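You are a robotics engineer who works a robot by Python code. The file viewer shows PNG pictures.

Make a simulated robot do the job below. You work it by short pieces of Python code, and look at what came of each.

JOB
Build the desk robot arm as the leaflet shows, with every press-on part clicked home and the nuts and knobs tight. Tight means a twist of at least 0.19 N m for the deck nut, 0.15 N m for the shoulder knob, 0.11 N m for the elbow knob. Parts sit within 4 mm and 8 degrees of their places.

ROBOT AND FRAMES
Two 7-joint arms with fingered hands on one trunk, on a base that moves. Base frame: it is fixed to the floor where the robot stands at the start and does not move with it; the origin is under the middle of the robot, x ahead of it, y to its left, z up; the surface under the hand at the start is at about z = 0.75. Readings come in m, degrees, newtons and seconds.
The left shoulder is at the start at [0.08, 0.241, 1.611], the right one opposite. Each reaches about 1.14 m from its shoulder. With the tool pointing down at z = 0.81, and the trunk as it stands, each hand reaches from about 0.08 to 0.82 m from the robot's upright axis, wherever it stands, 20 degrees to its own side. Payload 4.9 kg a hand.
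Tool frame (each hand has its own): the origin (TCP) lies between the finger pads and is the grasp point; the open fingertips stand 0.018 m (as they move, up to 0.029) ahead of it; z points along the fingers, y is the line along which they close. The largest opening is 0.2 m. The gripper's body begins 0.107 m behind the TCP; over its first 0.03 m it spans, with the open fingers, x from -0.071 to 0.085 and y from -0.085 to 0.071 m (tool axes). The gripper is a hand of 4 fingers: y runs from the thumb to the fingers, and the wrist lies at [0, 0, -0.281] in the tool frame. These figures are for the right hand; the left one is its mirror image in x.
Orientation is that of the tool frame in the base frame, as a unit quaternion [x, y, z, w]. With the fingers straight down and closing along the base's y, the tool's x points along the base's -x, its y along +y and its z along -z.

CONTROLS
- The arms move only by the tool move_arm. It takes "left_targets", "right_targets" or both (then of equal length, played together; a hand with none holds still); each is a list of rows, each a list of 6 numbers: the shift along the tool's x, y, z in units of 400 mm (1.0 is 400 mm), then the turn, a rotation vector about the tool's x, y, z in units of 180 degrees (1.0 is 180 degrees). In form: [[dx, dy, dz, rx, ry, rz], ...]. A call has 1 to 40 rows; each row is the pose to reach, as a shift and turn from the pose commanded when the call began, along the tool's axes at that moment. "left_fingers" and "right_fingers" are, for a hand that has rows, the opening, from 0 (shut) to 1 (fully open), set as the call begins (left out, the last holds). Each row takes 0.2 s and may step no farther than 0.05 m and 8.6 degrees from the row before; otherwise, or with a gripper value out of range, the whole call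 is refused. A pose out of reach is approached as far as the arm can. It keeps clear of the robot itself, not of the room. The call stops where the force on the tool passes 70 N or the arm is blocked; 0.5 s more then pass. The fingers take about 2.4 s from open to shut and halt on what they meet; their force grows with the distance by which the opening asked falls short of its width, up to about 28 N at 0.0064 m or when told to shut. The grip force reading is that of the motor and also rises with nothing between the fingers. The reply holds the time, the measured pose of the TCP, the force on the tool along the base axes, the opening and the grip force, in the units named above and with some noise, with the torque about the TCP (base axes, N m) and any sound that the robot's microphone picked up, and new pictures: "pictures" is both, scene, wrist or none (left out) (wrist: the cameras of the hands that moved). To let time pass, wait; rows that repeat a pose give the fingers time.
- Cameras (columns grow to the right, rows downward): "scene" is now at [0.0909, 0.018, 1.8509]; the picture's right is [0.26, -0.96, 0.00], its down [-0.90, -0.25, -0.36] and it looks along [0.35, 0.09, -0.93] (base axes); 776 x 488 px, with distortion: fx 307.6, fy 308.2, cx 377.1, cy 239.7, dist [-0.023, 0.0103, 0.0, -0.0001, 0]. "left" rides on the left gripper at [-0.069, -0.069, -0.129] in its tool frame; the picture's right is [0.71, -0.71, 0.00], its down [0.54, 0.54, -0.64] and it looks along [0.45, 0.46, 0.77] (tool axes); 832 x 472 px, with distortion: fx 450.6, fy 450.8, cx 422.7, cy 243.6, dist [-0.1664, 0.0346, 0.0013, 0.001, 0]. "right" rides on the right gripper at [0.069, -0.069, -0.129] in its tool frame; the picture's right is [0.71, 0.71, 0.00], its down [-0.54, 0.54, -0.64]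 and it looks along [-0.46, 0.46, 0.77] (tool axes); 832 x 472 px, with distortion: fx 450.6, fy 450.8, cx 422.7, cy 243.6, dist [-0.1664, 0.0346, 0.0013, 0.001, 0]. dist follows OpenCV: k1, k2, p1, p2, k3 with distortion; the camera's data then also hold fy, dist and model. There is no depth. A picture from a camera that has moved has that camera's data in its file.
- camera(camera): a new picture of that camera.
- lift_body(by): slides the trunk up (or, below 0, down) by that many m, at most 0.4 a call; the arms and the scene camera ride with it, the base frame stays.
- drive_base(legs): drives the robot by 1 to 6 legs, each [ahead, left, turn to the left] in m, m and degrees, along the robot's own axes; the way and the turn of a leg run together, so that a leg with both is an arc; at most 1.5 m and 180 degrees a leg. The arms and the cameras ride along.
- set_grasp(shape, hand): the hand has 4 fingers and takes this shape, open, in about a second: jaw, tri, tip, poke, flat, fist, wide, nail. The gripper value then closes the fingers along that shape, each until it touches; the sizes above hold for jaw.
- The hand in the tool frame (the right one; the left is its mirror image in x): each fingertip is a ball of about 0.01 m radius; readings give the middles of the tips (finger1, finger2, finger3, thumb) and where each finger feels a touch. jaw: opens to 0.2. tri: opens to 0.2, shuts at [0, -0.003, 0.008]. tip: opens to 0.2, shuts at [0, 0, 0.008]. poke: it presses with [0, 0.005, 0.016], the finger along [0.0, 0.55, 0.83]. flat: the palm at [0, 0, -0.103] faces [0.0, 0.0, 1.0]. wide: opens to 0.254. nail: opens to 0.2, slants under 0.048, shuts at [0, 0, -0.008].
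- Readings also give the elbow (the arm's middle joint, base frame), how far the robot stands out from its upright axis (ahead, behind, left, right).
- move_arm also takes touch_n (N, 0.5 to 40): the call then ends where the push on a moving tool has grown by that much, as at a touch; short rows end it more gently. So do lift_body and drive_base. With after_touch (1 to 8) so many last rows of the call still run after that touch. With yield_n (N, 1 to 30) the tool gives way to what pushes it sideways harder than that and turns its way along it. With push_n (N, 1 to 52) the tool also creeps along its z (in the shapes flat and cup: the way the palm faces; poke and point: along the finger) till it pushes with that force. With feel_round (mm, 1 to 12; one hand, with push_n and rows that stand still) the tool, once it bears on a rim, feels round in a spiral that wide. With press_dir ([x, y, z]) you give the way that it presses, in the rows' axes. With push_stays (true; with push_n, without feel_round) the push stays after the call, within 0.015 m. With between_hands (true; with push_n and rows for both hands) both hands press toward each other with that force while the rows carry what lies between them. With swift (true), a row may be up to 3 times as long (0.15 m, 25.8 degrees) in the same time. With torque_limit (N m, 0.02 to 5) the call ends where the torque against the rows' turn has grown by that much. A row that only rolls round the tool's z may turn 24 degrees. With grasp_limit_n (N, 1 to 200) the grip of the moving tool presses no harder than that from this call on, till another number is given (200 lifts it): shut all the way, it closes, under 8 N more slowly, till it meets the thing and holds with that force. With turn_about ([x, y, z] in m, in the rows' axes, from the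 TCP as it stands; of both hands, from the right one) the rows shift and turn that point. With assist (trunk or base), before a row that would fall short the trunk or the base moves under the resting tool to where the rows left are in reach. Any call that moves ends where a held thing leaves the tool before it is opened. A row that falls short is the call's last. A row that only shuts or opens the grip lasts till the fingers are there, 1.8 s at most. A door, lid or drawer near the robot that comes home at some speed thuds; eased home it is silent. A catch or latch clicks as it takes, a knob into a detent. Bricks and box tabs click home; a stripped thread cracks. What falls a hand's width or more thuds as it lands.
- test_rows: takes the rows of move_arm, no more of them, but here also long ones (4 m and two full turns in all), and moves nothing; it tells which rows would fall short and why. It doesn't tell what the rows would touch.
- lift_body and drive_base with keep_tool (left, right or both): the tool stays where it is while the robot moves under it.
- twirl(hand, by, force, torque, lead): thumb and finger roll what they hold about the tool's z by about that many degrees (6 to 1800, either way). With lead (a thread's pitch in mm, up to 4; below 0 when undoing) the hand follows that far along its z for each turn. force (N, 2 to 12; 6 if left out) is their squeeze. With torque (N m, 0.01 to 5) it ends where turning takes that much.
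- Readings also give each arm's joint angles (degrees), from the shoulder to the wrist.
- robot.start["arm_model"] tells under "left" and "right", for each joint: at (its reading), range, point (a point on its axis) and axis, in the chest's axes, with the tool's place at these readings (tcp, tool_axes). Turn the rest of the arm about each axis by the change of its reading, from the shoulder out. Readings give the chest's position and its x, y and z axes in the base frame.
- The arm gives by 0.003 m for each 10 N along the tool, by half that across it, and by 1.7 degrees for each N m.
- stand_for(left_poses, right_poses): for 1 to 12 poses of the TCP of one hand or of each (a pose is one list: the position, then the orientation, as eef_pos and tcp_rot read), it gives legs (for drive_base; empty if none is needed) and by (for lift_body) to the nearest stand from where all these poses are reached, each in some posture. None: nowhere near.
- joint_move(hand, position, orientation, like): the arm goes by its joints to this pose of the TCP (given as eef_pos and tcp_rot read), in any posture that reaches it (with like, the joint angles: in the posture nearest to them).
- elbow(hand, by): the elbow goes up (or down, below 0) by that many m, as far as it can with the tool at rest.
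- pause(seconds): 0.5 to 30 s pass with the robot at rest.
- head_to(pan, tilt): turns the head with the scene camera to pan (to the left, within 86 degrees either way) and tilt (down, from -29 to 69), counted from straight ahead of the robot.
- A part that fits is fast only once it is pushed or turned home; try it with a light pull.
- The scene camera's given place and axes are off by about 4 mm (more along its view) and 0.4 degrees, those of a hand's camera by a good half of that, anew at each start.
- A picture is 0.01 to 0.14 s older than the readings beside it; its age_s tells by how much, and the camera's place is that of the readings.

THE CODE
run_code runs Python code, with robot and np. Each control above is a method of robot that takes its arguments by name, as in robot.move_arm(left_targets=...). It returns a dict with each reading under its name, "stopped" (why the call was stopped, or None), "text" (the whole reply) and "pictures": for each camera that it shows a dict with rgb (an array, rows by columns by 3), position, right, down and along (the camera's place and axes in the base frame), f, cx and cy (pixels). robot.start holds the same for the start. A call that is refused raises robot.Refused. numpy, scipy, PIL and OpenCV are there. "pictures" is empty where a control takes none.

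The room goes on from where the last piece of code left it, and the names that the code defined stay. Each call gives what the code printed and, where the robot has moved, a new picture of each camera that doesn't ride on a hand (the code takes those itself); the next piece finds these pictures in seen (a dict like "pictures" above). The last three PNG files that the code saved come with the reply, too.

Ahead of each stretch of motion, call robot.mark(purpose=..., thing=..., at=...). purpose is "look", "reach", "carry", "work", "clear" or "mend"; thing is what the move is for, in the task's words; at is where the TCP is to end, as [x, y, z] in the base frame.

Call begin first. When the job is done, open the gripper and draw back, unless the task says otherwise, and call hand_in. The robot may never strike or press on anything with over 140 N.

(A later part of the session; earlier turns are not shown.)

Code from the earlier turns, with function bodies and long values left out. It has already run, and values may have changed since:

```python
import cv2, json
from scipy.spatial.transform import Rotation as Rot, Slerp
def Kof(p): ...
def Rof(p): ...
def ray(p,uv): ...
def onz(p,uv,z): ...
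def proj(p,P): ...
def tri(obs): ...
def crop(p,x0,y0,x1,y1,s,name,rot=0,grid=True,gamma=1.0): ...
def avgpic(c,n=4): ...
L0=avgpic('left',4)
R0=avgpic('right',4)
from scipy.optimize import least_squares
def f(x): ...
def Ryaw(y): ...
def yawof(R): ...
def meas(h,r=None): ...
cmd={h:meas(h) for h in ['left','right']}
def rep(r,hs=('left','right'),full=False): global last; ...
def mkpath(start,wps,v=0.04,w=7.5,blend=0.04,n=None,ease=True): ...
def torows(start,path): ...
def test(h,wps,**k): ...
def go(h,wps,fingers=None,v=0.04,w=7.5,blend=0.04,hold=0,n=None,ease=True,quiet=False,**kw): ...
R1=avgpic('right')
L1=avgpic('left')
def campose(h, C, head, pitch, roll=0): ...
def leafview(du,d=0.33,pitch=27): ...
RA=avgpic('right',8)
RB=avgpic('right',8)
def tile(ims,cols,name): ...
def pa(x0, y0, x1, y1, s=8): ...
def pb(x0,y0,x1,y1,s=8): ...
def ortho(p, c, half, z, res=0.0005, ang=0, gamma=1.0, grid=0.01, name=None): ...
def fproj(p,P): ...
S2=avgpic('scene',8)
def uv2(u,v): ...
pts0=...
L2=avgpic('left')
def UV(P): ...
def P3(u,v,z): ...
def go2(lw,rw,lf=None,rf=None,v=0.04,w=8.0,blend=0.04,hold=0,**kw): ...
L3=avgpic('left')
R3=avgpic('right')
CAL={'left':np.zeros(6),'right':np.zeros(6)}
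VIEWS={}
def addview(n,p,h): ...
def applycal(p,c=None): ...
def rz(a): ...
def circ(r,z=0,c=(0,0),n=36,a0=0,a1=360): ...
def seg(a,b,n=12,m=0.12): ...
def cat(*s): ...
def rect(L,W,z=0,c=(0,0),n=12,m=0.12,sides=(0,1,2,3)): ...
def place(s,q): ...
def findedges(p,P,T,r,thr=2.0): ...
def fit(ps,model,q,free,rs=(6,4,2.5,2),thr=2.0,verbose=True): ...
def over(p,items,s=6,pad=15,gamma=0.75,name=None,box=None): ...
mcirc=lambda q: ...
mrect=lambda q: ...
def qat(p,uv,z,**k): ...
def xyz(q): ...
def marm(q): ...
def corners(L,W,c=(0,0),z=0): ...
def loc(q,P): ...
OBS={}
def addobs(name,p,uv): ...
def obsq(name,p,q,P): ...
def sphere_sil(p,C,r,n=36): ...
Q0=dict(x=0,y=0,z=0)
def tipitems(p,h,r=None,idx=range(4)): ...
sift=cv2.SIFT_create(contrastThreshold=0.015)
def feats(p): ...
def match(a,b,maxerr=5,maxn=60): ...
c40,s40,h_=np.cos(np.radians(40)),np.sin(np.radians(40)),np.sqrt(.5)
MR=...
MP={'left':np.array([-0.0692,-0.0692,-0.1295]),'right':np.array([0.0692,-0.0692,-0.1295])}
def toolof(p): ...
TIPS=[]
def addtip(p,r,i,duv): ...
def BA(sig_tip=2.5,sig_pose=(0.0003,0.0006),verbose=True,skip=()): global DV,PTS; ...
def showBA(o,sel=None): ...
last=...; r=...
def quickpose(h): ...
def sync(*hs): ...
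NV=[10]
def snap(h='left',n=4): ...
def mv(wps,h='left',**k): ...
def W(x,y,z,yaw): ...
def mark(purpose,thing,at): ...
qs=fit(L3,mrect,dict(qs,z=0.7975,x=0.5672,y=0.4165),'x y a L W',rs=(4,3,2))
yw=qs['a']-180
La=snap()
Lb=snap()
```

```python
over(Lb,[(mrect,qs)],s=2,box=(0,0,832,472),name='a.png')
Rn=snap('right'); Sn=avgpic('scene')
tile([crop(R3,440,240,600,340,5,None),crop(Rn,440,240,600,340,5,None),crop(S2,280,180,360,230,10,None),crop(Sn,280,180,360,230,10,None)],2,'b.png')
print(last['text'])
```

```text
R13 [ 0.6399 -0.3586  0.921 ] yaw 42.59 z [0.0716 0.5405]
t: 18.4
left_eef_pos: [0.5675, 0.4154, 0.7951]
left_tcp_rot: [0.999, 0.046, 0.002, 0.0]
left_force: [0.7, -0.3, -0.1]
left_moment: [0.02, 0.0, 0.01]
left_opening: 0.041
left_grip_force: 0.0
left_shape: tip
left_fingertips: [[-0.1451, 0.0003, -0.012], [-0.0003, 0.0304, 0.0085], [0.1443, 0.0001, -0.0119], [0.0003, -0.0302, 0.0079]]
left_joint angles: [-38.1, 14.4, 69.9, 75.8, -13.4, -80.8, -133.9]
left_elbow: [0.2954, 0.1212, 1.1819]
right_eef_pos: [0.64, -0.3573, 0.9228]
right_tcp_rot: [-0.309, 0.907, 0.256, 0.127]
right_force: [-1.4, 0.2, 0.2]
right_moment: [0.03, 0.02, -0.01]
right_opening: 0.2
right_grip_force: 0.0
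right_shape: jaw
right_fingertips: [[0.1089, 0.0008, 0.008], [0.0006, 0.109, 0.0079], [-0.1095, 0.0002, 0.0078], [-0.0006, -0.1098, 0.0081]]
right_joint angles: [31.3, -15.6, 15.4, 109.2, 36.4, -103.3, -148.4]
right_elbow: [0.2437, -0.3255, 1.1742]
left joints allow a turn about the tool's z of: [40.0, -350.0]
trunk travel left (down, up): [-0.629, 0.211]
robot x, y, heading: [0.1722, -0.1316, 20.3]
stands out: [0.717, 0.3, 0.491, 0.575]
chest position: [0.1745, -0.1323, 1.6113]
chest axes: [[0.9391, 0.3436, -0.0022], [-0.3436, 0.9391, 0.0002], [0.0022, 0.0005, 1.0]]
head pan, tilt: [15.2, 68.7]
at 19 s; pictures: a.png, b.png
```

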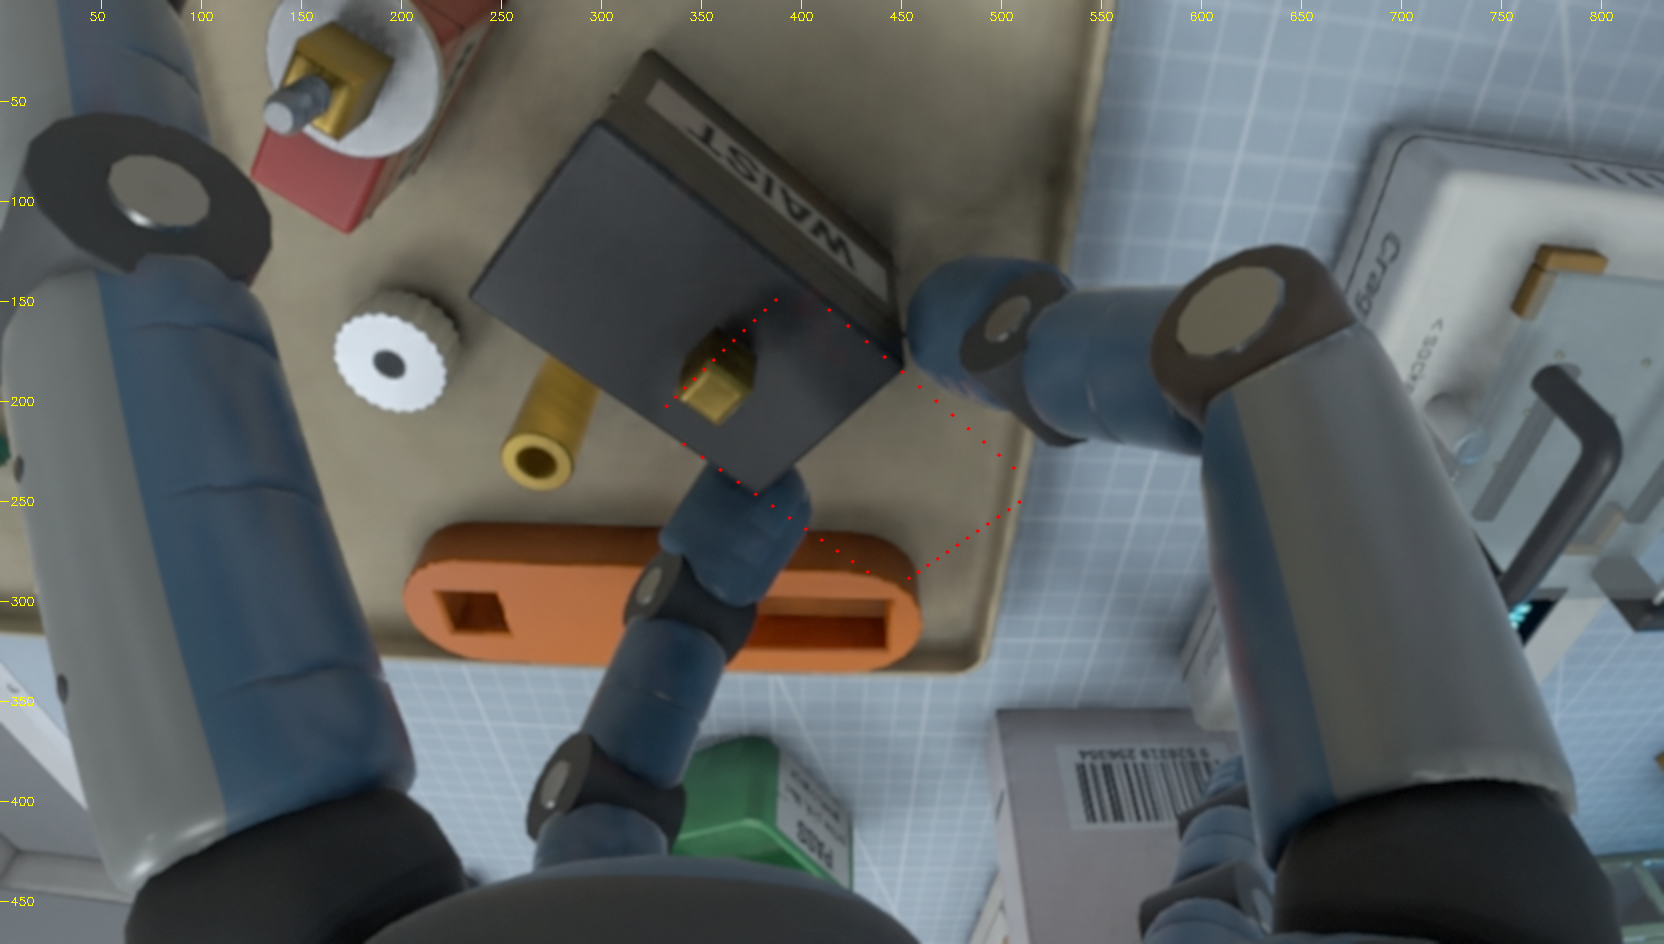

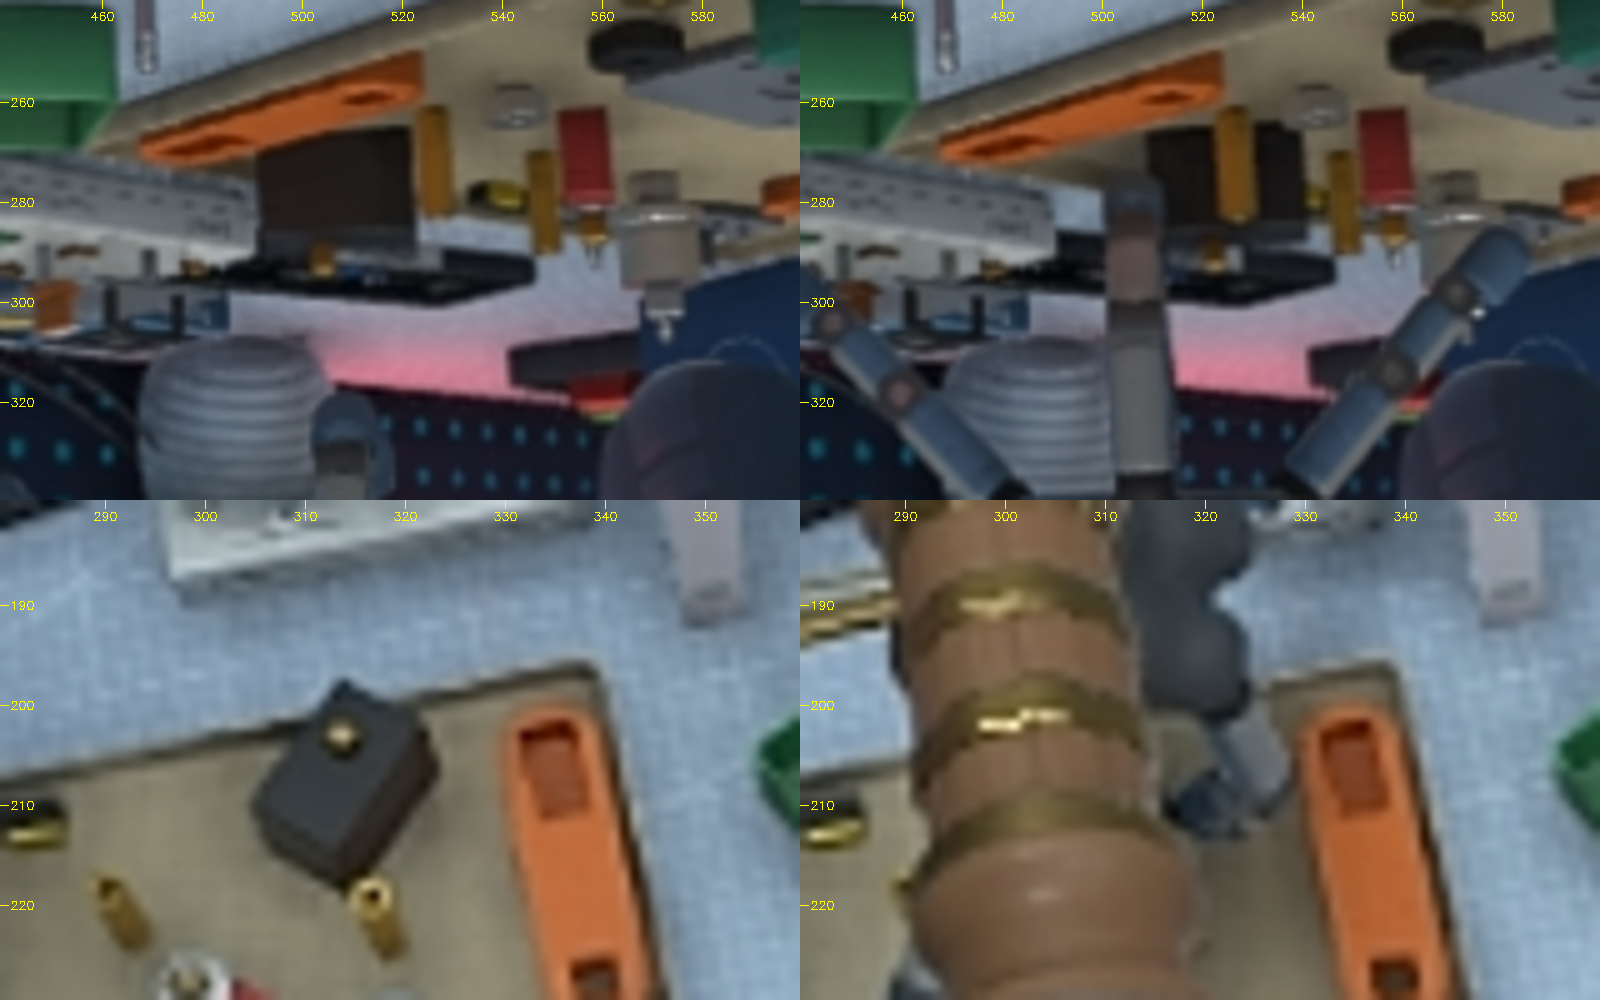

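```python
c=onz(Lb,[(300,59),(378,246)],0.7975).mean(0)
qs=fit(Lb,mrect,dict(qs,x=c[0],y=c[1]),'x y a L W',rs=(6,4,3,2))
qsa=fit(La,mrect,qs,'x y a L W',rs=(4,3,2))
mtube=lambda q:cat(circ(q['r']),circ(q['ri'],n=24))
spA={}
for p in [L3,La,Lb]:
    q=fit(p,mtube,dict(x=0.5315,y=0.3709,z=0.7975,r=0.0064,ri=0.0036),'x y r ri',rs=(3,2,2)); obsq('spA',p,q,[(0,0,0)])
for p in [L3,La,Lb]:
    q=fit(p,mtube,dict(x=0.5025,y=0.342,z=0.7675,r=0.0123,ri=0.0033),'x y r ri',rs=(3,2,2)); obsq('silver',p,q,[(0,0,0)])
for p in [La,Lb]:
    q=fit(p,marm,dict(x=0.5614,y=0.2912,z=0.7698,a=48.1,R=0.0195,D=0.099,s=0.0166,pl=0.0405,pw=0.0207,px=0.0905),'x y a px',rs=(4,3,2)); obsq('uarm',p,q,[(0,0,0)])
showBA(BA(),('spA','silver','uarm','stud'))
qs=fit(Lb,mrect,qs,'x y a L W',rs=(4,3,2))
print('spacer in servo frame',rz(-qs['a'])@(PTS['spA0']-xyz(qs)))
over(Lb,[(mrect,qs)],s=3,name='a.png')
```

```text
{'x': 0.53027, 'y': 0.41263, 'z': 0.7975, 'a': 7.0, 'L': 0.0638, 'W': 0.03863} n 47 / 48 med 0.10 in 0.96
{'x': 0.53087, 'y': 0.41168, 'z': 0.7975, 'a': 5.28, 'L': 0.06377, 'W': 0.03882} n 36 / 48 med 0.09 in 0.97
{'x': 0.53157, 'y': 0.3709, 'z': 0.7975, 'r': 0.00639, 'ri': 0.00381} n 60 / 60 med 0.09 in 1.00
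{'x': 0.53141, 'y': 0.36956, 'z': 0.7975, 'r': 0.00651, 'ri': 0.00387} n 60 / 60 med 0.07 in 1.00
{'x': 0.53115, 'y': 0.37064, 'z': 0.7975, 'r': 0.0065, 'ri': 0.00388} n 60 / 60 med 0.08 in 1.00
{'x': 0.50272, 'y': 0.34184, 'z': 0.7675, 'r': 0.01248, 'ri': 0.00359} n 60 / 60 med 0.06 in 1.00
{'x': 0.50233, 'y': 0.34055, 'z': 0.7675, 'r': 0.01252, 'ri': 0.00361} n 60 / 60 med 0.07 in 1.00
{'x': 0.50201, 'y': 0.34165, 'z': 0.7675, 'r': 0.01249, 'ri': 0.00363} n 60 / 60 med 0.09 in 1.00
{'x': 0.56135, 'y': 0.28993, 'z': 0.7698, 'a': 48.06, 'R': 0.0195, 'D': 0.099, 's': 0.0166, 'pl': 0.0405, 'pw': 0.0207, 'px': 0.09136} n 79 / 100 med 0.26 in 0.78
{'x': 0.56071, 'y': 0.29131, 'z': 0.7698, 'a': 47.85, 'R': 0.0195, 'D': 0.099, 's': 0.0166, 'pl': 0.0405, 'pw': 0.0207, 'px': 0.09091} n 78 / 100 med 0.33 in 0.77
left mm [-0.4207 -2.2873 -3.4385] deg [-0.2991 -0.2432  0.0744] sd [1.0726 1.1732 1.0781] [0.1398 0.1435 0.1502]
right mm [-0.6318  3.1825  1.6161] deg [-0.0437  0.0026  0.2126] sd [0.8569 0.8732 0.7301] [0.0609 0.0636 0.0623]
{'L0': 0.12, 'L1': 0.11, 'L11': 0.13, 'L12': 0.17, 'L3': 0.16, 'R0': 0.07, 'R1': 0.06, 'R3': 0.13, 'RA': 0.06, 'RB': 0.06}
view shifts mm {'L0': 0.12, 'L1': 0.12, 'L11': 0.42, 'L12': 0.27, 'L3': 0.26, 'R0': 0.46, 'R1': 1.01, 'R3': 0.35, 'RA': 0.23, 'RB': 0.58}
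uarm0 [0.5613 0.2912 0.77  ] {'L3': 0.1, 'R0': 0.2, 'R1': 0.1, 'R3': 0.0, 'L11': 0.1, 'L12': 0.2}
uarm1 [0.622  0.3586 0.7701] {'L3': 0.2, 'R0': 0.3, 'R1': 0.1}
silver0 [0.5025 0.3417 0.7678] {'L3': 0.2, 'R0': 0.4, 'R1': 0.3, 'R3': 1.2, 'L11': 0.1, 'L12': 0.2}
spA0 [0.5315 0.3708 0.7978] {'L3': 0.2, 'R0': 0.4, 'R1': 0.5, 'R3': 0.6, 'L11': 0.2, 'L12': 0.2}
studB [0.7234 0.032  0.8219] {'R0': 0.5, 'R3': 0.8}
studF [ 0.6742 -0.0275  0.8219] {'R0': 0.1, 'R3': 0.1}
studS [0.6359 0.055  0.822 ] {'R0': 0.0, 'R3': 0.0}
{'x': 0.53048, 'y': 0.41291, 'z': 0.7975, 'a': 7.05, 'L': 0.06368, 'W': 0.03861} n 47 / 48 med 0.10 in 0.96
spacer in servo frame [-0.0042 -0.0419  0.0003]
at 19 s; pictures: a.png
```

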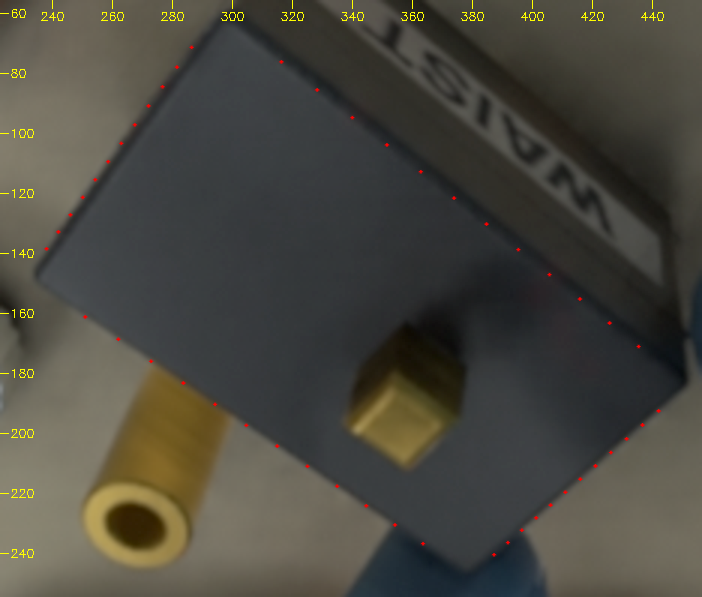

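```python
def sync(*hs):
    for h in hs or ['left','right']:
        p,R=quickpose(h); old=cmd[h][1]
        e=(R*old.inv()).as_rotvec()
        # small tilt errors are joint play: keep the commanded tilt, take over only part of it
        if np.degrees(np.linalg.norm(e))<0.8: R=Rot.from_rotvec(e*np.array([0.3,0.3,0.8]))*old; p=p-0.28*(Rot.from_rotvec(e*0.7*np.array([1,1,0])).apply([0,0,-1])-np.array([0,0,-1]))*0.5
        cmd[h]=(p,R)
def grip(f,h='left',rows=1,**kw):
    r=robot.move_arm(**{h+'_targets':[[0]*6]*rows,h+'_fingers':float(f)},**kw); rep(r,[h]); return r
g=loc(qs,[0.0165,0,0])[0]; yw=qs['a']-180
mark('mend','base servo',[g[0],g[1],0.7965])
mv([W(g[0],g[1],0.7962,yw)],fingers=0.245,v=0.006)
Lc=snap(); q=fit(Lc,mrect,qs,'x y a',rs=(6,4,2))
t,R=toolof(Lc); d=R.inv().apply(xyz(q)-t); print('servo in tool',d)
if abs(abs(d[0])-0.0165)<0.005 and abs(d[1])<0.004:
    mark('reach','base servo',[g[0],g[1],0.7965])
    grip(0)
    Ld=snap(); q=fit(Ld,mrect,q,'x y a',rs=(6,4,2)); over(Ld,[(mrect,q)],s=3,pad=60,name='a.png'); print(last['text'])
```

```text
t 20.3 stopped: None
left [0.5459 0.415  0.7959] yaw -173.00 z [-0.0001  0.002  -1.    ] F [0.0, 1.0, -0.4] M [-0.01, -0.01, -0.05] open 0.0504 grip 0.1
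  > left joints allow a turn about the tool's z of: [40.0, -360.0]
L14 [0.5466 0.4147 0.7981] yaw -172.90 z [0.0007 0.0037]
{'x': 0.53031, 'y': 0.41248, 'z': 0.7975, 'a': 6.5, 'L': 0.06368, 'W': 0.03861} n 36 / 48 med 0.14 in 0.67
servo in tool [-0.0165  0.0002  0.0006]
t 21.8 stopped: None
left [0.546  0.4149 0.7955] yaw -173.00 z [-0.0001  0.002  -1.    ] F [0.6, 0.6, 0.1] M [0.02, 0.02, -0.02] open 0.0379 grip 27.5
  > left_mean force: [-0.03, 0.29, 0.28]
  > left_touch: [-, [-0.0009, 0.0203, 0.0065], -, [0.0003, -0.0184, 0.0068]]
  > right_mean force: [-0.08, -0.07, 0.11]
  > left joints allow a turn about the tool's z of: [40.0, -360.0]
L15 [0.5468 0.4146 0.7977] yaw -172.92 z [0.0007 0.0031]
{'x': 0.53046, 'y': 0.4106, 'z': 0.7975, 'a': 6.63, 'L': 0.06368, 'W': 0.03861} n 35 / 48 med 0.31 in 0.94
t: 21.8
left_eef_pos: [0.546, 0.4149, 0.7955]
left_tcp_rot: [0.998, 0.061, 0.0, -0.001]
left_force: [0.6, 0.6, 0.1]
left_mean force: [-0.03, 0.29, 0.28]
left_moment: [0.02, 0.02, -0.02]
left_opening: 0.0379
left_grip_force: 27.5
left_shape: tip
left_fingertips: [[-0.1299, -0.0001, -0.0012], [-0.0001, 0.028, 0.0069], [0.1305, 0.0002, -0.0006], [0.0003, -0.0248, 0.0067]]
left_touch: [-, [-0.0009, 0.0203, 0.0065], -, [0.0003, -0.0184, 0.0068]]
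left_joint angles: [-42.2, 10.3, 70.9, 78.8, -9.9, -82.1, -130.2]
left_elbow: [0.2645, 0.1216, 1.1751]
right_eef_pos: [0.64, -0.3573, 0.9229]
right_tcp_rot: [-0.309, 0.907, 0.256, 0.127]
right_force: [0.6, 0.7, 0.1]
right_mean force: [-0.08, -0.07, 0.11]
right_moment: [0.03, 0.0, 0.05]
right_opening: 0.2
right_grip_force: 0.0
right_shape: jaw
right_fingertips: [[0.1089, 0.0008, 0.008], [0.0006, 0.109, 0.0079], [-0.1095, 0.0002, 0.0078], [-0.0006, -0.1098, 0.0081]]
right_joint angles: [31.3, -15.6, 15.4, 109.2, 36.4, -103.3, -148.4]
right_elbow: [0.2437, -0.3255, 1.1742]
left joints allow a turn about the tool's z of: [40.0, -360.0]
trunk travel left (down, up): [-0.629, 0.211]
robot x, y, heading: [0.1722, -0.1316, 20.3]
stands out: [0.683, 0.3, 0.494, 0.575]
chest position: [0.1744, -0.1322, 1.6113]
chest axes: [[0.9391, 0.3436, -0.0022], [-0.3436, 0.9391, 0.0001], [0.0021, 0.0006, 1.0]]
head pan, tilt: [15.2, 68.7]
at 22 s; pictures: scene, a.png
```

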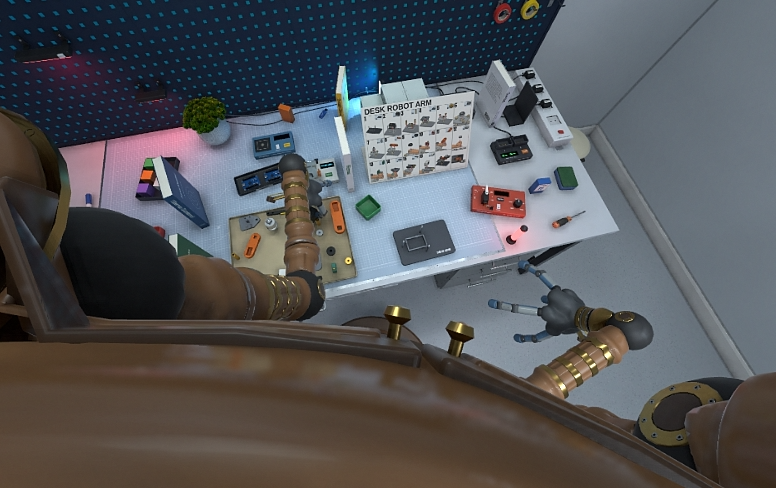

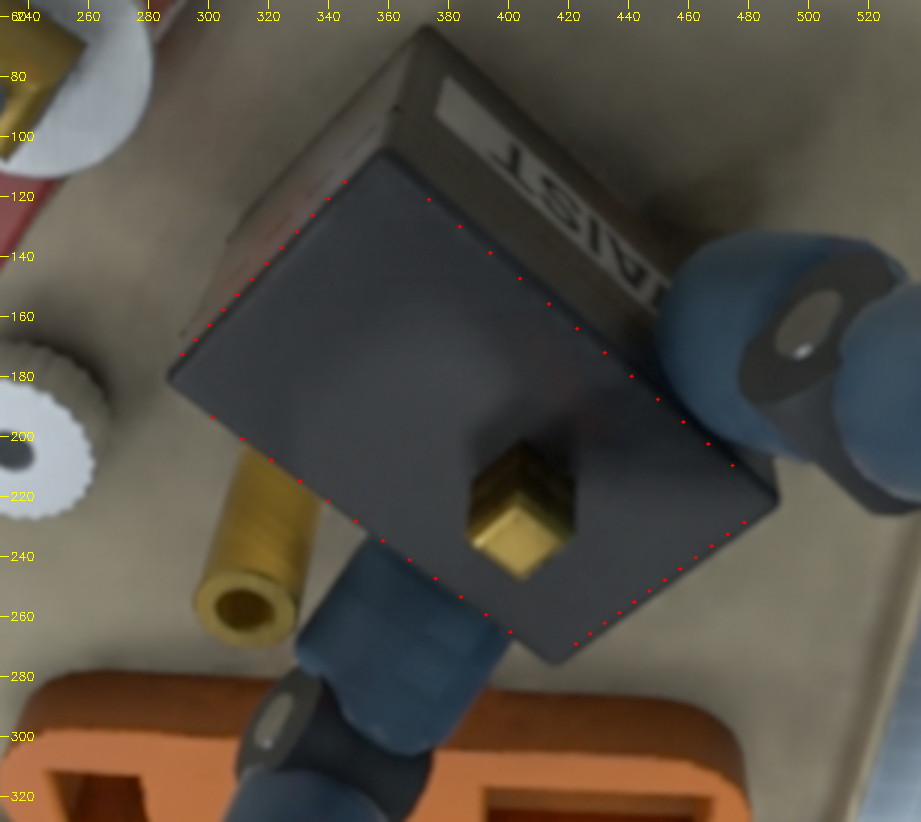

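```python
def qrel(q,p):
    # part pose -> pose in the tool frame of picture p
    t,R=toolof(p); Rq=Rot.from_matrix(rz(q.get('a',0)))
    if 'tx' in q: Rq=Rot.from_rotvec(np.radians([q['tx'],q['ty'],0]))*Rq
    return R.inv().apply(xyz(q)-t),R.inv()*Rq
def qabs(rel,p,q):
    t,R=toolof(p) if isinstance(p,dict) else p; P=t+R.apply(rel[0]); Rq=R*rel[1]; z=Rq.apply([0,0,1])
    ax=np.cross([0,0,1],z); s=np.linalg.norm(ax); tv=ax/max(s,1e-12)*np.arcsin(s)
    xx=(Rot.from_rotvec(tv).inv()*Rq).apply([1,0,0])
    return dict(q,x=P[0],y=P[1],z=P[2],a=np.degrees(np.arctan2(xx[1],xx[0])),tx=np.degrees(tv[0]),ty=np.degrees(tv[1]))
def toolfor(rel,P,a,level=False):
    # tool pose that puts the held part at P with heading a (tool upright, or part upright if level)
    R=Rot.from_matrix(rz(a))*rel[1].inv()
    if not level: R=Ryaw(yawof(R))
    return np.array(P)-R.apply(rel[0]),R
relS=qrel(q,Ld); qS=q
pk=np.mean([PTS[f'pk{i}'] for i in range(4)],0); d=PTS['pk0']+PTS['pk1']-PTS['pk2']-PTS['pk3']; PA=np.degrees(np.arctan2(d[1],d[0])); print(pk,PA)
T=toolfor(relS,[pk[0],pk[1],0.905],PA+180); print(T[0],yawof(T[1]))
mark('carry','base servo',[T[0][0],T[0][1],0.803])
t,R=toolof(Ld)
mv([W(t[0],t[1],0.875,-173),W(0.545,0.30,0.915,-135),(T[0]+[0,0,0.01],T[1]),T],v=0.032,w=8,blend=0.035)
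Le=snap(); Re=snap('right')
crop(Le,150,0,650,330,3,'a.png',gamma=0.7); crop(Re,340,150,540,340,4,'b.png',rot=180)
```

```text
[0.6767 0.0213 0.7749] -39.80175682164298
[0.6626 0.0304 0.9052] -39.35044390154999
t 26.7 stopped: None
left [0.6624 0.0314 0.9018] yaw -39.41 z [ 0.0007  0.0019 -1.    ] F [0.3, 1.3, -1.6] M [0.02, 0.06, -0.02] open 0.0382 grip 27.7
  > left_touch: [-, [0.0005, 0.0208, 0.0068], -, [0.0001, -0.0191, 0.0061]]
  > left joints allow a turn about the tool's z of: [230.0, -120.0]
L16 [0.6645 0.0306 0.9053] yaw -39.40 z [0.0013 0.0017]
R17 [ 0.6401 -0.3589  0.9209] yaw 42.60 z [0.0714 0.5408]
at 27 s; pictures: scene, a.png, b.png
```

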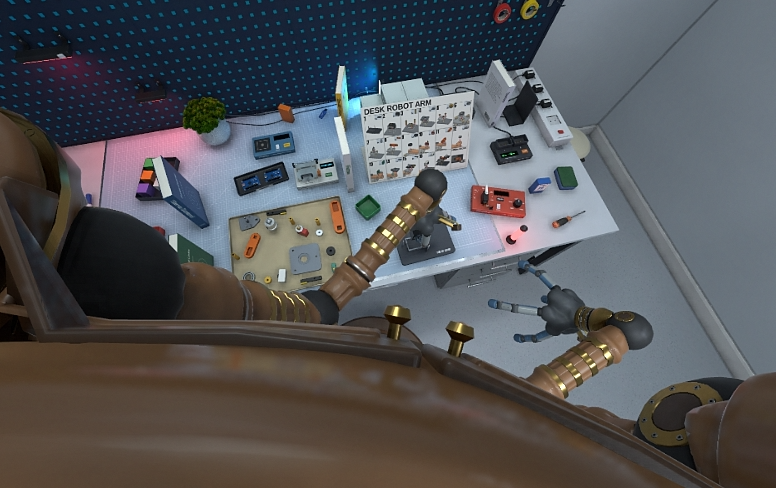

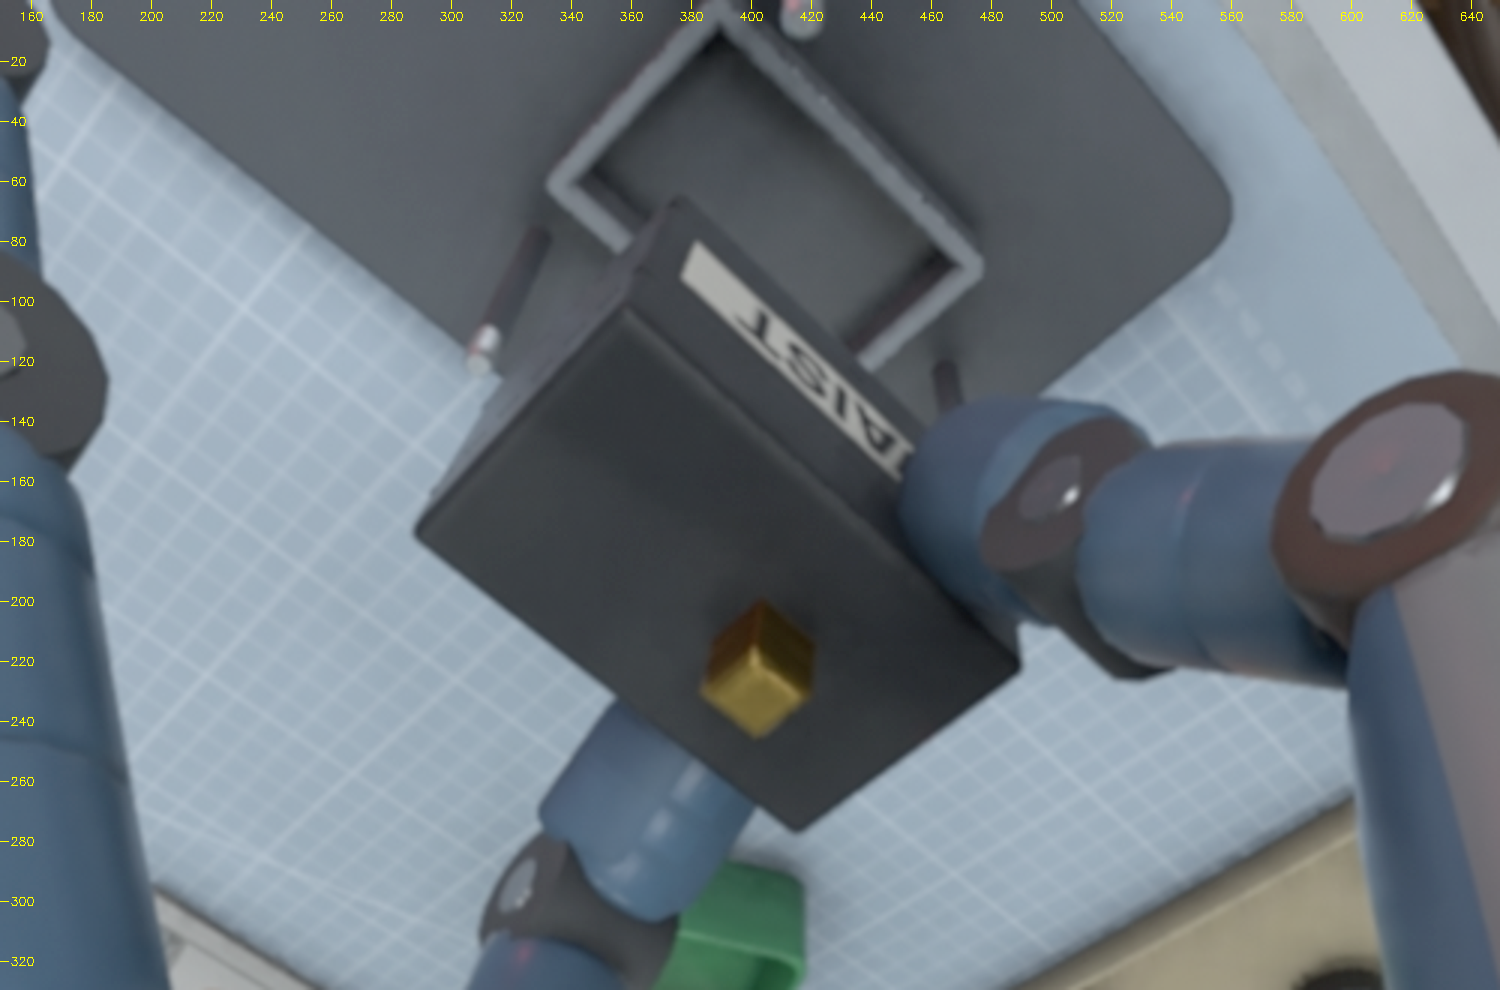

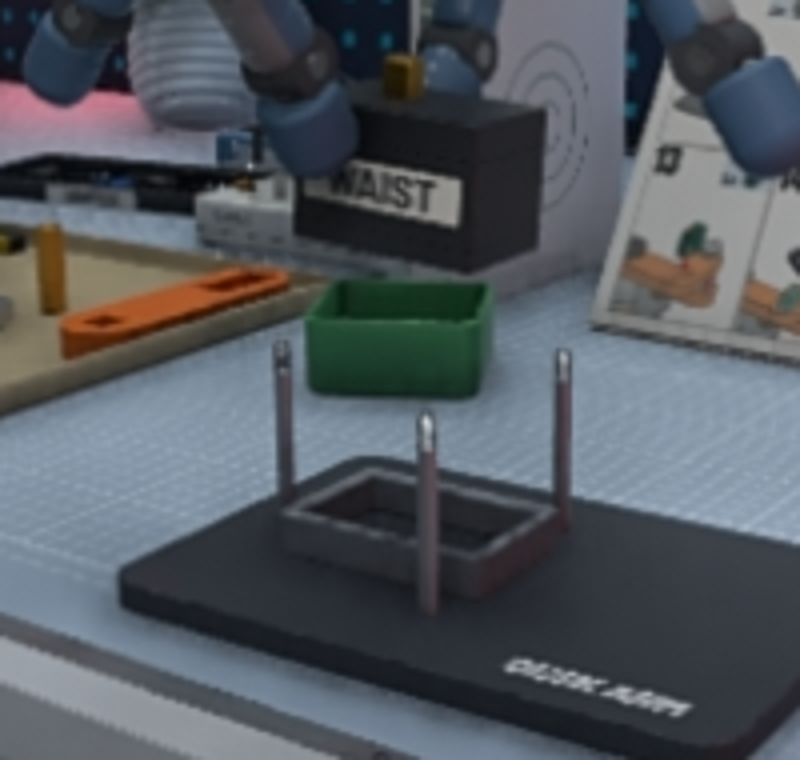

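```python
def mpock(q): return cat(rect(q['L'],q['W'],n=14,m=0.08),rect(q['L']-2*q['t'],q['W']-2*q['t'],n=14,m=0.1))
def polymask(p,polys):
    m=np.zeros(p['rgb'].shape[:2],np.uint8)
    for P in polys: cv2.fillPoly(m,[np.array(P,np.int32)],1)
    return m>0
qp=dict(x=pk[0],y=pk[1],z=pk[2],a=PA,L=0.072,W=0.048,t=0.004)
Le['mask']=polymask(Le,[[(376,60),(455,135),(500,230),(420,290),(280,180),(350,85)]])
for p in [R0,Le,R3]:
    q=fit(p,mpock,qp,'x y a L W t' if p is not R3 else 'x y a',rs=(3,2,1.5))
    if p is not R3:
        for i,uv in zip([3,0,1,2],fproj(p,loc(q,corners(q['L'],q['W'])))): addobs(f'pk{i}',p,uv)
    if p is Le: qpe=q
addobs('studB',Le,(309,120.5)); addobs('studF',Le,(417,6.5))
del Le['mask']
def box(q,edges):
    L,W_,H=q['L'],q['W'],q['H']; C=np.vstack([corners(L,W_),corners(L,W_,z=-H)])
    return cat(*[seg(C[i],C[j],12,0.1) for i,j in edges])
qq=qabs(relS,Le,dict(qS,H=0.041))
print([np.round(x,1) for x in fproj(Le,loc(qq,np.vstack([corners(qq['L'],qq['W']),corners(qq['L'],qq['W'],z=-0.041)])))])
print([np.round(x,1) for x in fproj(Re,loc(qq,np.vstack([corners(qq['L'],qq['W']),corners(qq['L'],qq['W'],z=-0.041)])))])
showBA(BA(),('pk','stud'))
print(DV['L16']*1000)
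over(Le,[(mpock,qpe)],s=5,name='a.png')
```

```text
{'x': 0.67735, 'y': 0.02112, 'z': np.float64(0.77491), 'a': -39.77, 'L': 0.07368, 'W': 0.04983, 't': 0.00426} n 112 / 112 med 0.20 in 1.00
{'x': 0.6772, 'y': 0.0211, 'z': np.float64(0.77491), 'a': -39.66, 'L': 0.07421, 'W': 0.05048, 't': 0.00424} n 78 / 112 med 0.22 in 0.96
{'x': 0.6768, 'y': 0.01865, 'z': np.float64(0.77491), 'a': -41.01, 'L': 0.072, 'W': 0.048, 't': 0.004} n 110 / 112 med 0.39 in 0.73
[array([283.7, 180.8]), array([414.4, 275.1]), array([488.2, 221.7]), array([355. , 105.1]), array([307.6, 128.4]), array([415.6, 214.6]), array([477.5, 164.9]), array([368.3,  63. ])]
[array([401.4, 315.1]), array([445.5, 318.7]), array([464.3, 314.8]), array([418.6, 310.9]), array([401.6, 281.2]), array([444.9, 286.6]), array([463.3, 281. ]), array([418.5, 274.9])]
left mm [-0.389  -3.0197 -2.2672] deg [-0.3183 -0.2088  0.1301] sd [0.6698 0.9505 0.9003] [0.1291 0.1327 0.1326]
right mm [-0.5848  3.2718  1.8213] deg [-0.0118 -0.0341  0.168 ] sd [0.5022 0.732  0.6485] [0.0593 0.0573 0.061 ]
{'L0': 0.12, 'L1': 0.11, 'L11': 0.13, 'L12': 0.16, 'L16': 0.38, 'L3': 0.14, 'R0': 0.07, 'R1': 0.07, 'R3': 0.13, 'RA': 0.06, 'RB': 0.06}
view shifts mm {'L0': 0.14, 'L1': 0.14, 'L11': 0.37, 'L12': 0.34, 'L16': 0.19, 'L3': 0.31, 'R0': 0.5, 'R1': 1.02, 'R3': 0.36, 'RA': 0.28, 'RB': 0.61}
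studB [0.724  0.0322 0.8217] {'R0': 0.9, 'R3': 0.5, 'L16': 0.4}
studF [ 0.674  -0.0277  0.822 ] {'R0': 0.3, 'R3': 0.5, 'L16': 0.4}
studS [0.6362 0.0549 0.8217] {'R0': 0.0, 'R3': 0.0}
pk0 [ 0.6892 -0.022   0.7747] {'R0': 0.2, 'R3': 0.3, 'L16': 0.2}
pk1 [0.721  0.0165 0.775 ] {'R0': 0.2, 'R3': 0.7, 'L16': 0.5}
pk2 [0.6646 0.0637 0.7747] {'R0': 0.4, 'R3': 1.0, 'L16': 0.3}
pk3 [0.6327 0.0251 0.775 ] {'R0': 0.3, 'R3': 1.2, 'L16': 0.4}
[ 0.0002 -0.1219  0.1509  0.049   0.0784  0.0389]
at 27 s; pictures: a.png
```

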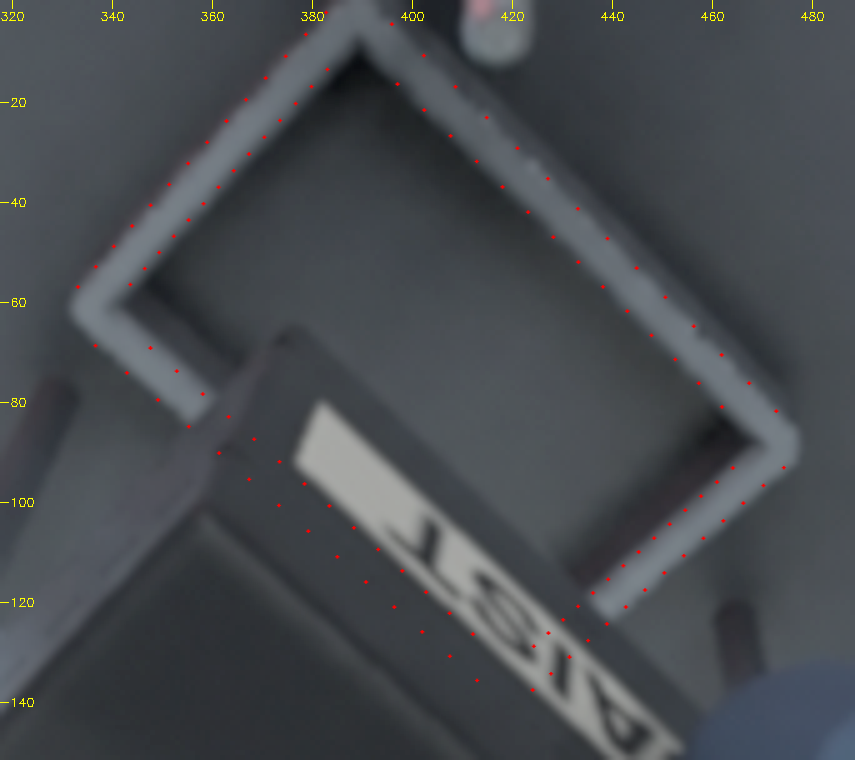

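```python
def pnp(obs,ptsfun,q,free):
    free=free.split(); sc=np.array([1.0 if k in('a','tx','ty') else 1e-3 for k in free])
    def res(x):
        qq=dict(q);qq.update(zip(free,x*sc));C=loc(qq,ptsfun(qq))
        return np.concatenate([fproj(p,C[i])[0]-uv for p,i,uv in obs])
    s=least_squares(res,np.array([q[k] for k in free])/sc); q=dict(q);q.update(zip(free,map(float,s.x*sc)))
    print({k:round(float(v),2 if k in('a','tx','ty') else 5) for k,v in q.items()},np.round(s.fun,1)); return q
boxpts=lambda q:np.vstack([corners(q['L'],q['W']),corners(q['L'],q['W'],z=-q['H'])])
ob=[(Le,0,(287.5,177)),(Le,1,(415,277)),(Le,2,(490.5,222)),(Le,3,(358.5,102.5)),(Le,7,(376,64.5)),(Re,0,(403.2,312)),(Re,4,(405,277.5)),(Re,7,(422.5,271.7)),(Re,6,(465.3,280.5))]
qq=pnp(ob,boxpts,qq,'x y z a tx ty L W H')
mL=lambda q:box(q,[(0,1),(1,2),(2,3),(3,0),(7,6),(7,4)])
mR=lambda q:box(q,[(0,4),(4,7),(7,6),(6,2),(0,1)])
tile([over(Le,[(mL,qq)],s=3),over(Re,[(mR,qq)],s=8)],2,'a.png')
```

```text
{'x': 0.6779, 'y': 0.02125, 'z': 0.90344, 'a': 140.37, 'L': 0.06288, 'W': 0.03873, 'H': 0.04217, 'tx': 2.4, 'ty': 2.6} [ 0.2  0.6  0.3 -0.5 -0.5  0.4  0.1 -0.5  0.4  0.  -0.7  0.2 -0.3  0.2 -0.9 -0.4  0.3  0.2]
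at 27 s; pictures: a.png
```

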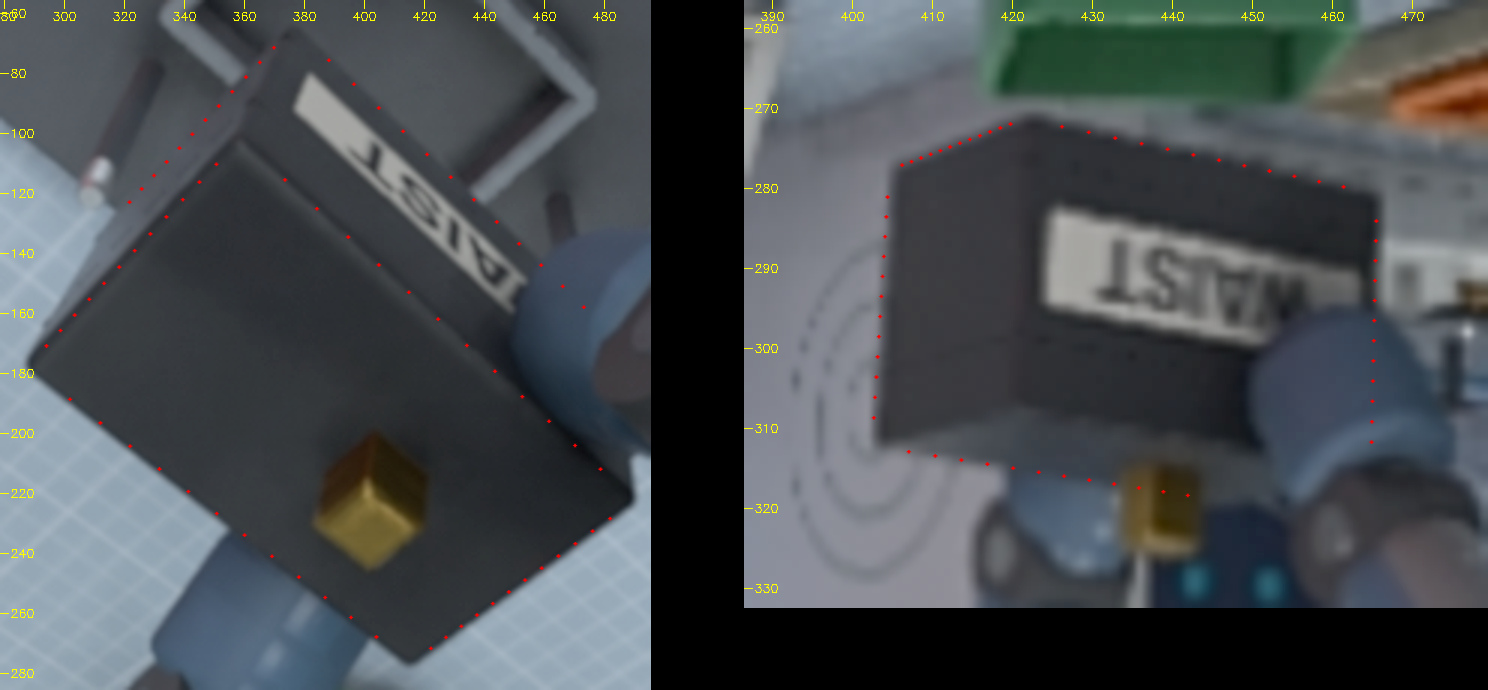

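```python
relS=qrel(qq,Le); qS=qq
qpe=fit([R0],mpock,qpe,'x y a',rs=(2,1.5))
pk=np.mean([PTS[f'pk{i}'] for i in range(4)],0); PA=-39.7
T=toolfor(relS,[pk[0],pk[1],0.822],PA+180,level=True)
mv([(T[0]+[0,0,0.04],T[1]),T],v=0.02)
Lf=snap();Rf=snap('right')
q=qabs(relS,Lf,qS); 
mLb=lambda q:box(q,[(0,1),(1,2),(2,3),(3,0)])
q2=fit(Lf,mLb,q,'x y a',rs=(3,2))
print(q)
tile([over(Lf,[(mL,q2),(mpock,qpe)],s=3),over(Rf,[(mR,q2),(mpock,qpe)],s=8)],2,'a.png')
```

```text
{'x': 0.67758, 'y': 0.02096, 'z': np.float64(0.77491), 'a': -39.74, 'L': 0.07421, 'W': 0.05048, 't': 0.00424} n 112 / 112 med 0.35 in 0.97
t 28.6 stopped: None
left [0.6615 0.0292 0.8217] yaw -39.41 z [ 0.0446 -0.0415 -0.9981] F [-0.6, 1.0, -1.7] M [0.02, 0.01, -0.01] open 0.0381 grip 28.0
  > left_touch: [-, [0.0001, 0.0208, 0.0075], -, [-0.0004, -0.019, 0.0067]]
  > left joints allow a turn about the tool's z of: [230.0, -120.0]
L18 [0.6628 0.0291 0.8231] yaw -39.36 z [ 0.0458 -0.0422]
R19 [ 0.6405 -0.3595  0.9213] yaw 42.68 z [0.0714 0.5415]
{'x': 0.67594, 'y': 0.01928, 'z': np.float64(0.8223), 'a': 139.42, 'L': 0.06288, 'W': 0.03873, 'H': 0.04217, 'tx': np.float64(-0.12), 'ty': np.float64(0.06)} n 42 / 48 med 0.33 in 0.64
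{'x': np.float64(0.6762447193643364), 'y': np.float64(0.019708217503075394), 'z': np.float64(0.8222979581045566), 'a': np.float64(140.41672152060838), 'L': 0.06287551582957068, 'W': 0.0387335157995536, 'H': 0.042170062348664, 'tx': np.float64(-0.12068856603310985), 'ty': np.float64(0.05802124791400039)}
at 29 s; pictures: scene, a.png
```

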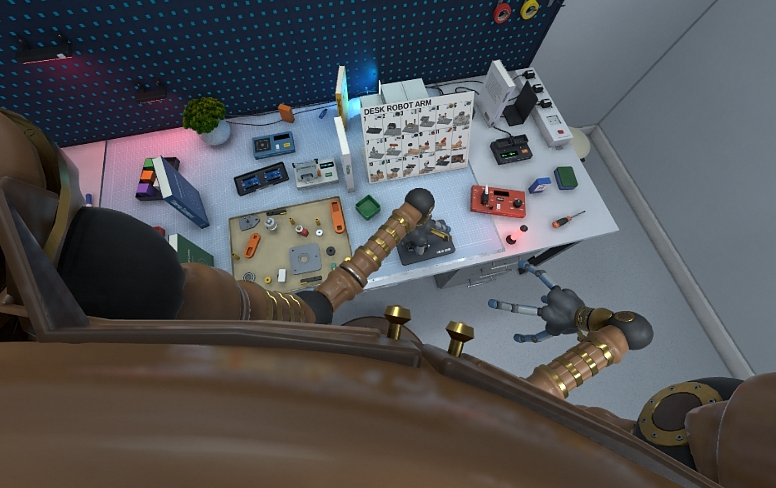

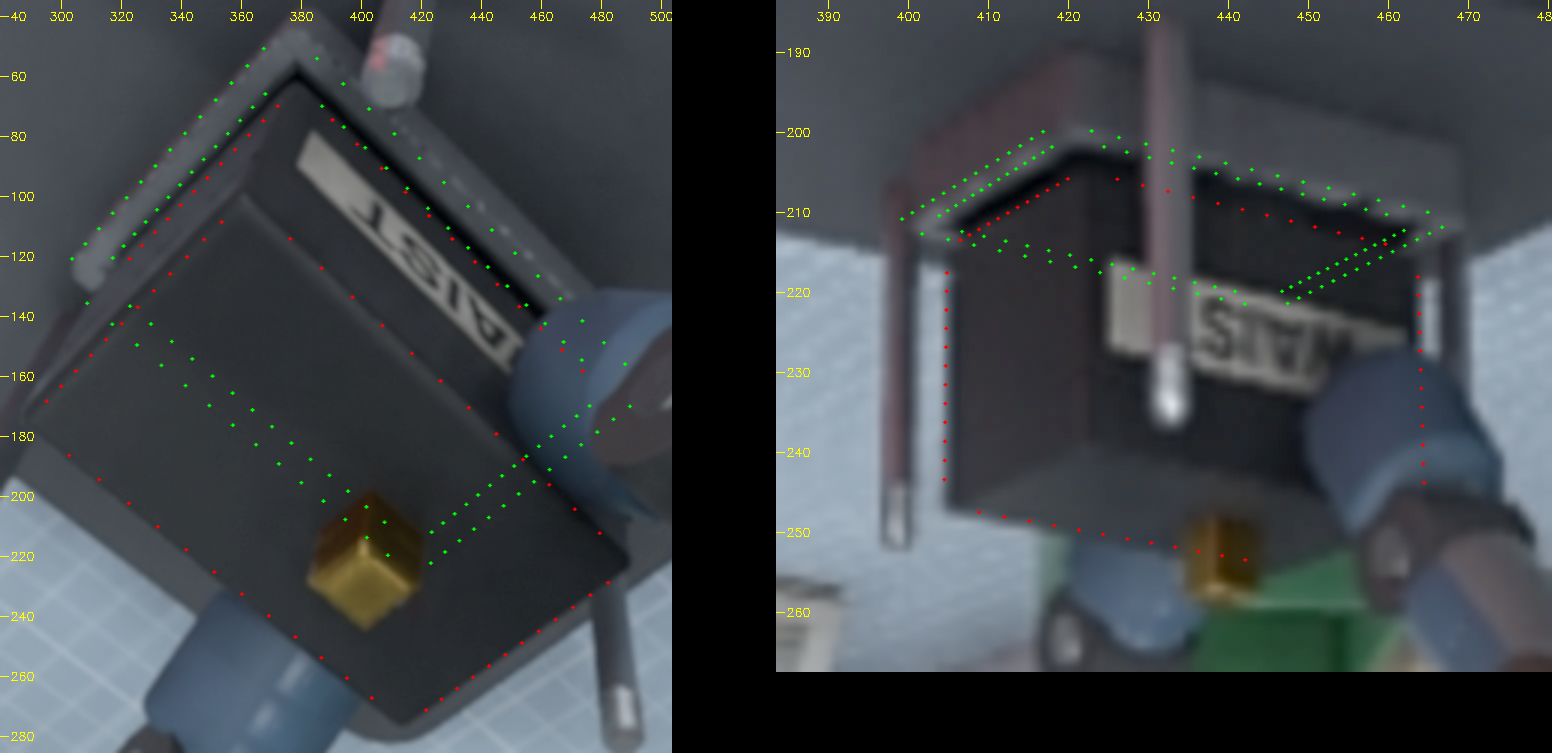

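```python
def rel(dxy=(0,0),dz=(),dyaw=0,h='left',R=None,**k):
    # shift in the base frame from the pose now commanded
    p,R0_=cmd[h]; R=R if R is not None else Rot.from_euler('z',dyaw,degrees=True)*R0_
    return go(h,[(p+np.array([dxy[0],dxy[1],z]),R) for z in dz],**k)
mark('carry','base servo',[0.6635,0.030,0.805])
sync('left')
r=rel((0.0007,0.0011),[-0.003,-0.023],v=0.004,touch_n=6,blend=0.002)
print(quickpose('left')[0]); print(r['text'][:600])
```

```text
t 30.7 stopped: stopped in row 8 (left hand): the force on the tool changed by as much as was asked; the commanded pose now lies on the row's line, as far along as the tool got
left [0.6617 0.0301 0.8027] yaw -39.31 z [ 0.0459 -0.044  -0.998 ] F [-1.5, -0.4, -1.2] M [-0.03, 0.03, 0.02] open 0.0381 grip 28.2
  > left_touch: [-, [0.0003, 0.0207, 0.007], -, [-0.0001, -0.0184, 0.0069]]
  > left joints allow a turn about the tool's z of: [230.0, -120.0]
  > stopped in row 8 (left hand): the force on the tool changed by as much as was asked; the commanded pose now lies on the row's line, as far along as the tool got
[0.6655 0.0299 0.8044]
t: 30.7
left_eef_pos: [0.6617, 0.0301, 0.8027]
left_tcp_rot: [0.336, 0.941, -0.013, 0.029]
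left_force: [-1.5, -0.4, -1.2]
left_moment: [-0.03, 0.03, 0.02]
left_opening: 0.0381
left_grip_force: 28.2
left_shape: tip
left_fingertips: [[-0.126, -0.0004, 0.0019], [0.0, 0.0264, 0.0064], [0.1274, -0.0006, 0.0023], [0.0003, -0.0248, 0.0067]]
left_touch: [-, [0.0003, 0.0207, 0.007], -, [-0.0001, -0.0184, 0.0069]]
left_joint angles: [-65.0, 7.1, 41.0, 78.3, -2.4, -80.7, 54.9]
left_elbow: [0.2433, 0.0788, 1.1713]
right_eef_pos: [0.6411, -0.3583, 0.9215]
right_tcp_rot: [-0.309, 0.907, 0.256, 0.127]
right_
at 31 s; pictures: scene
```

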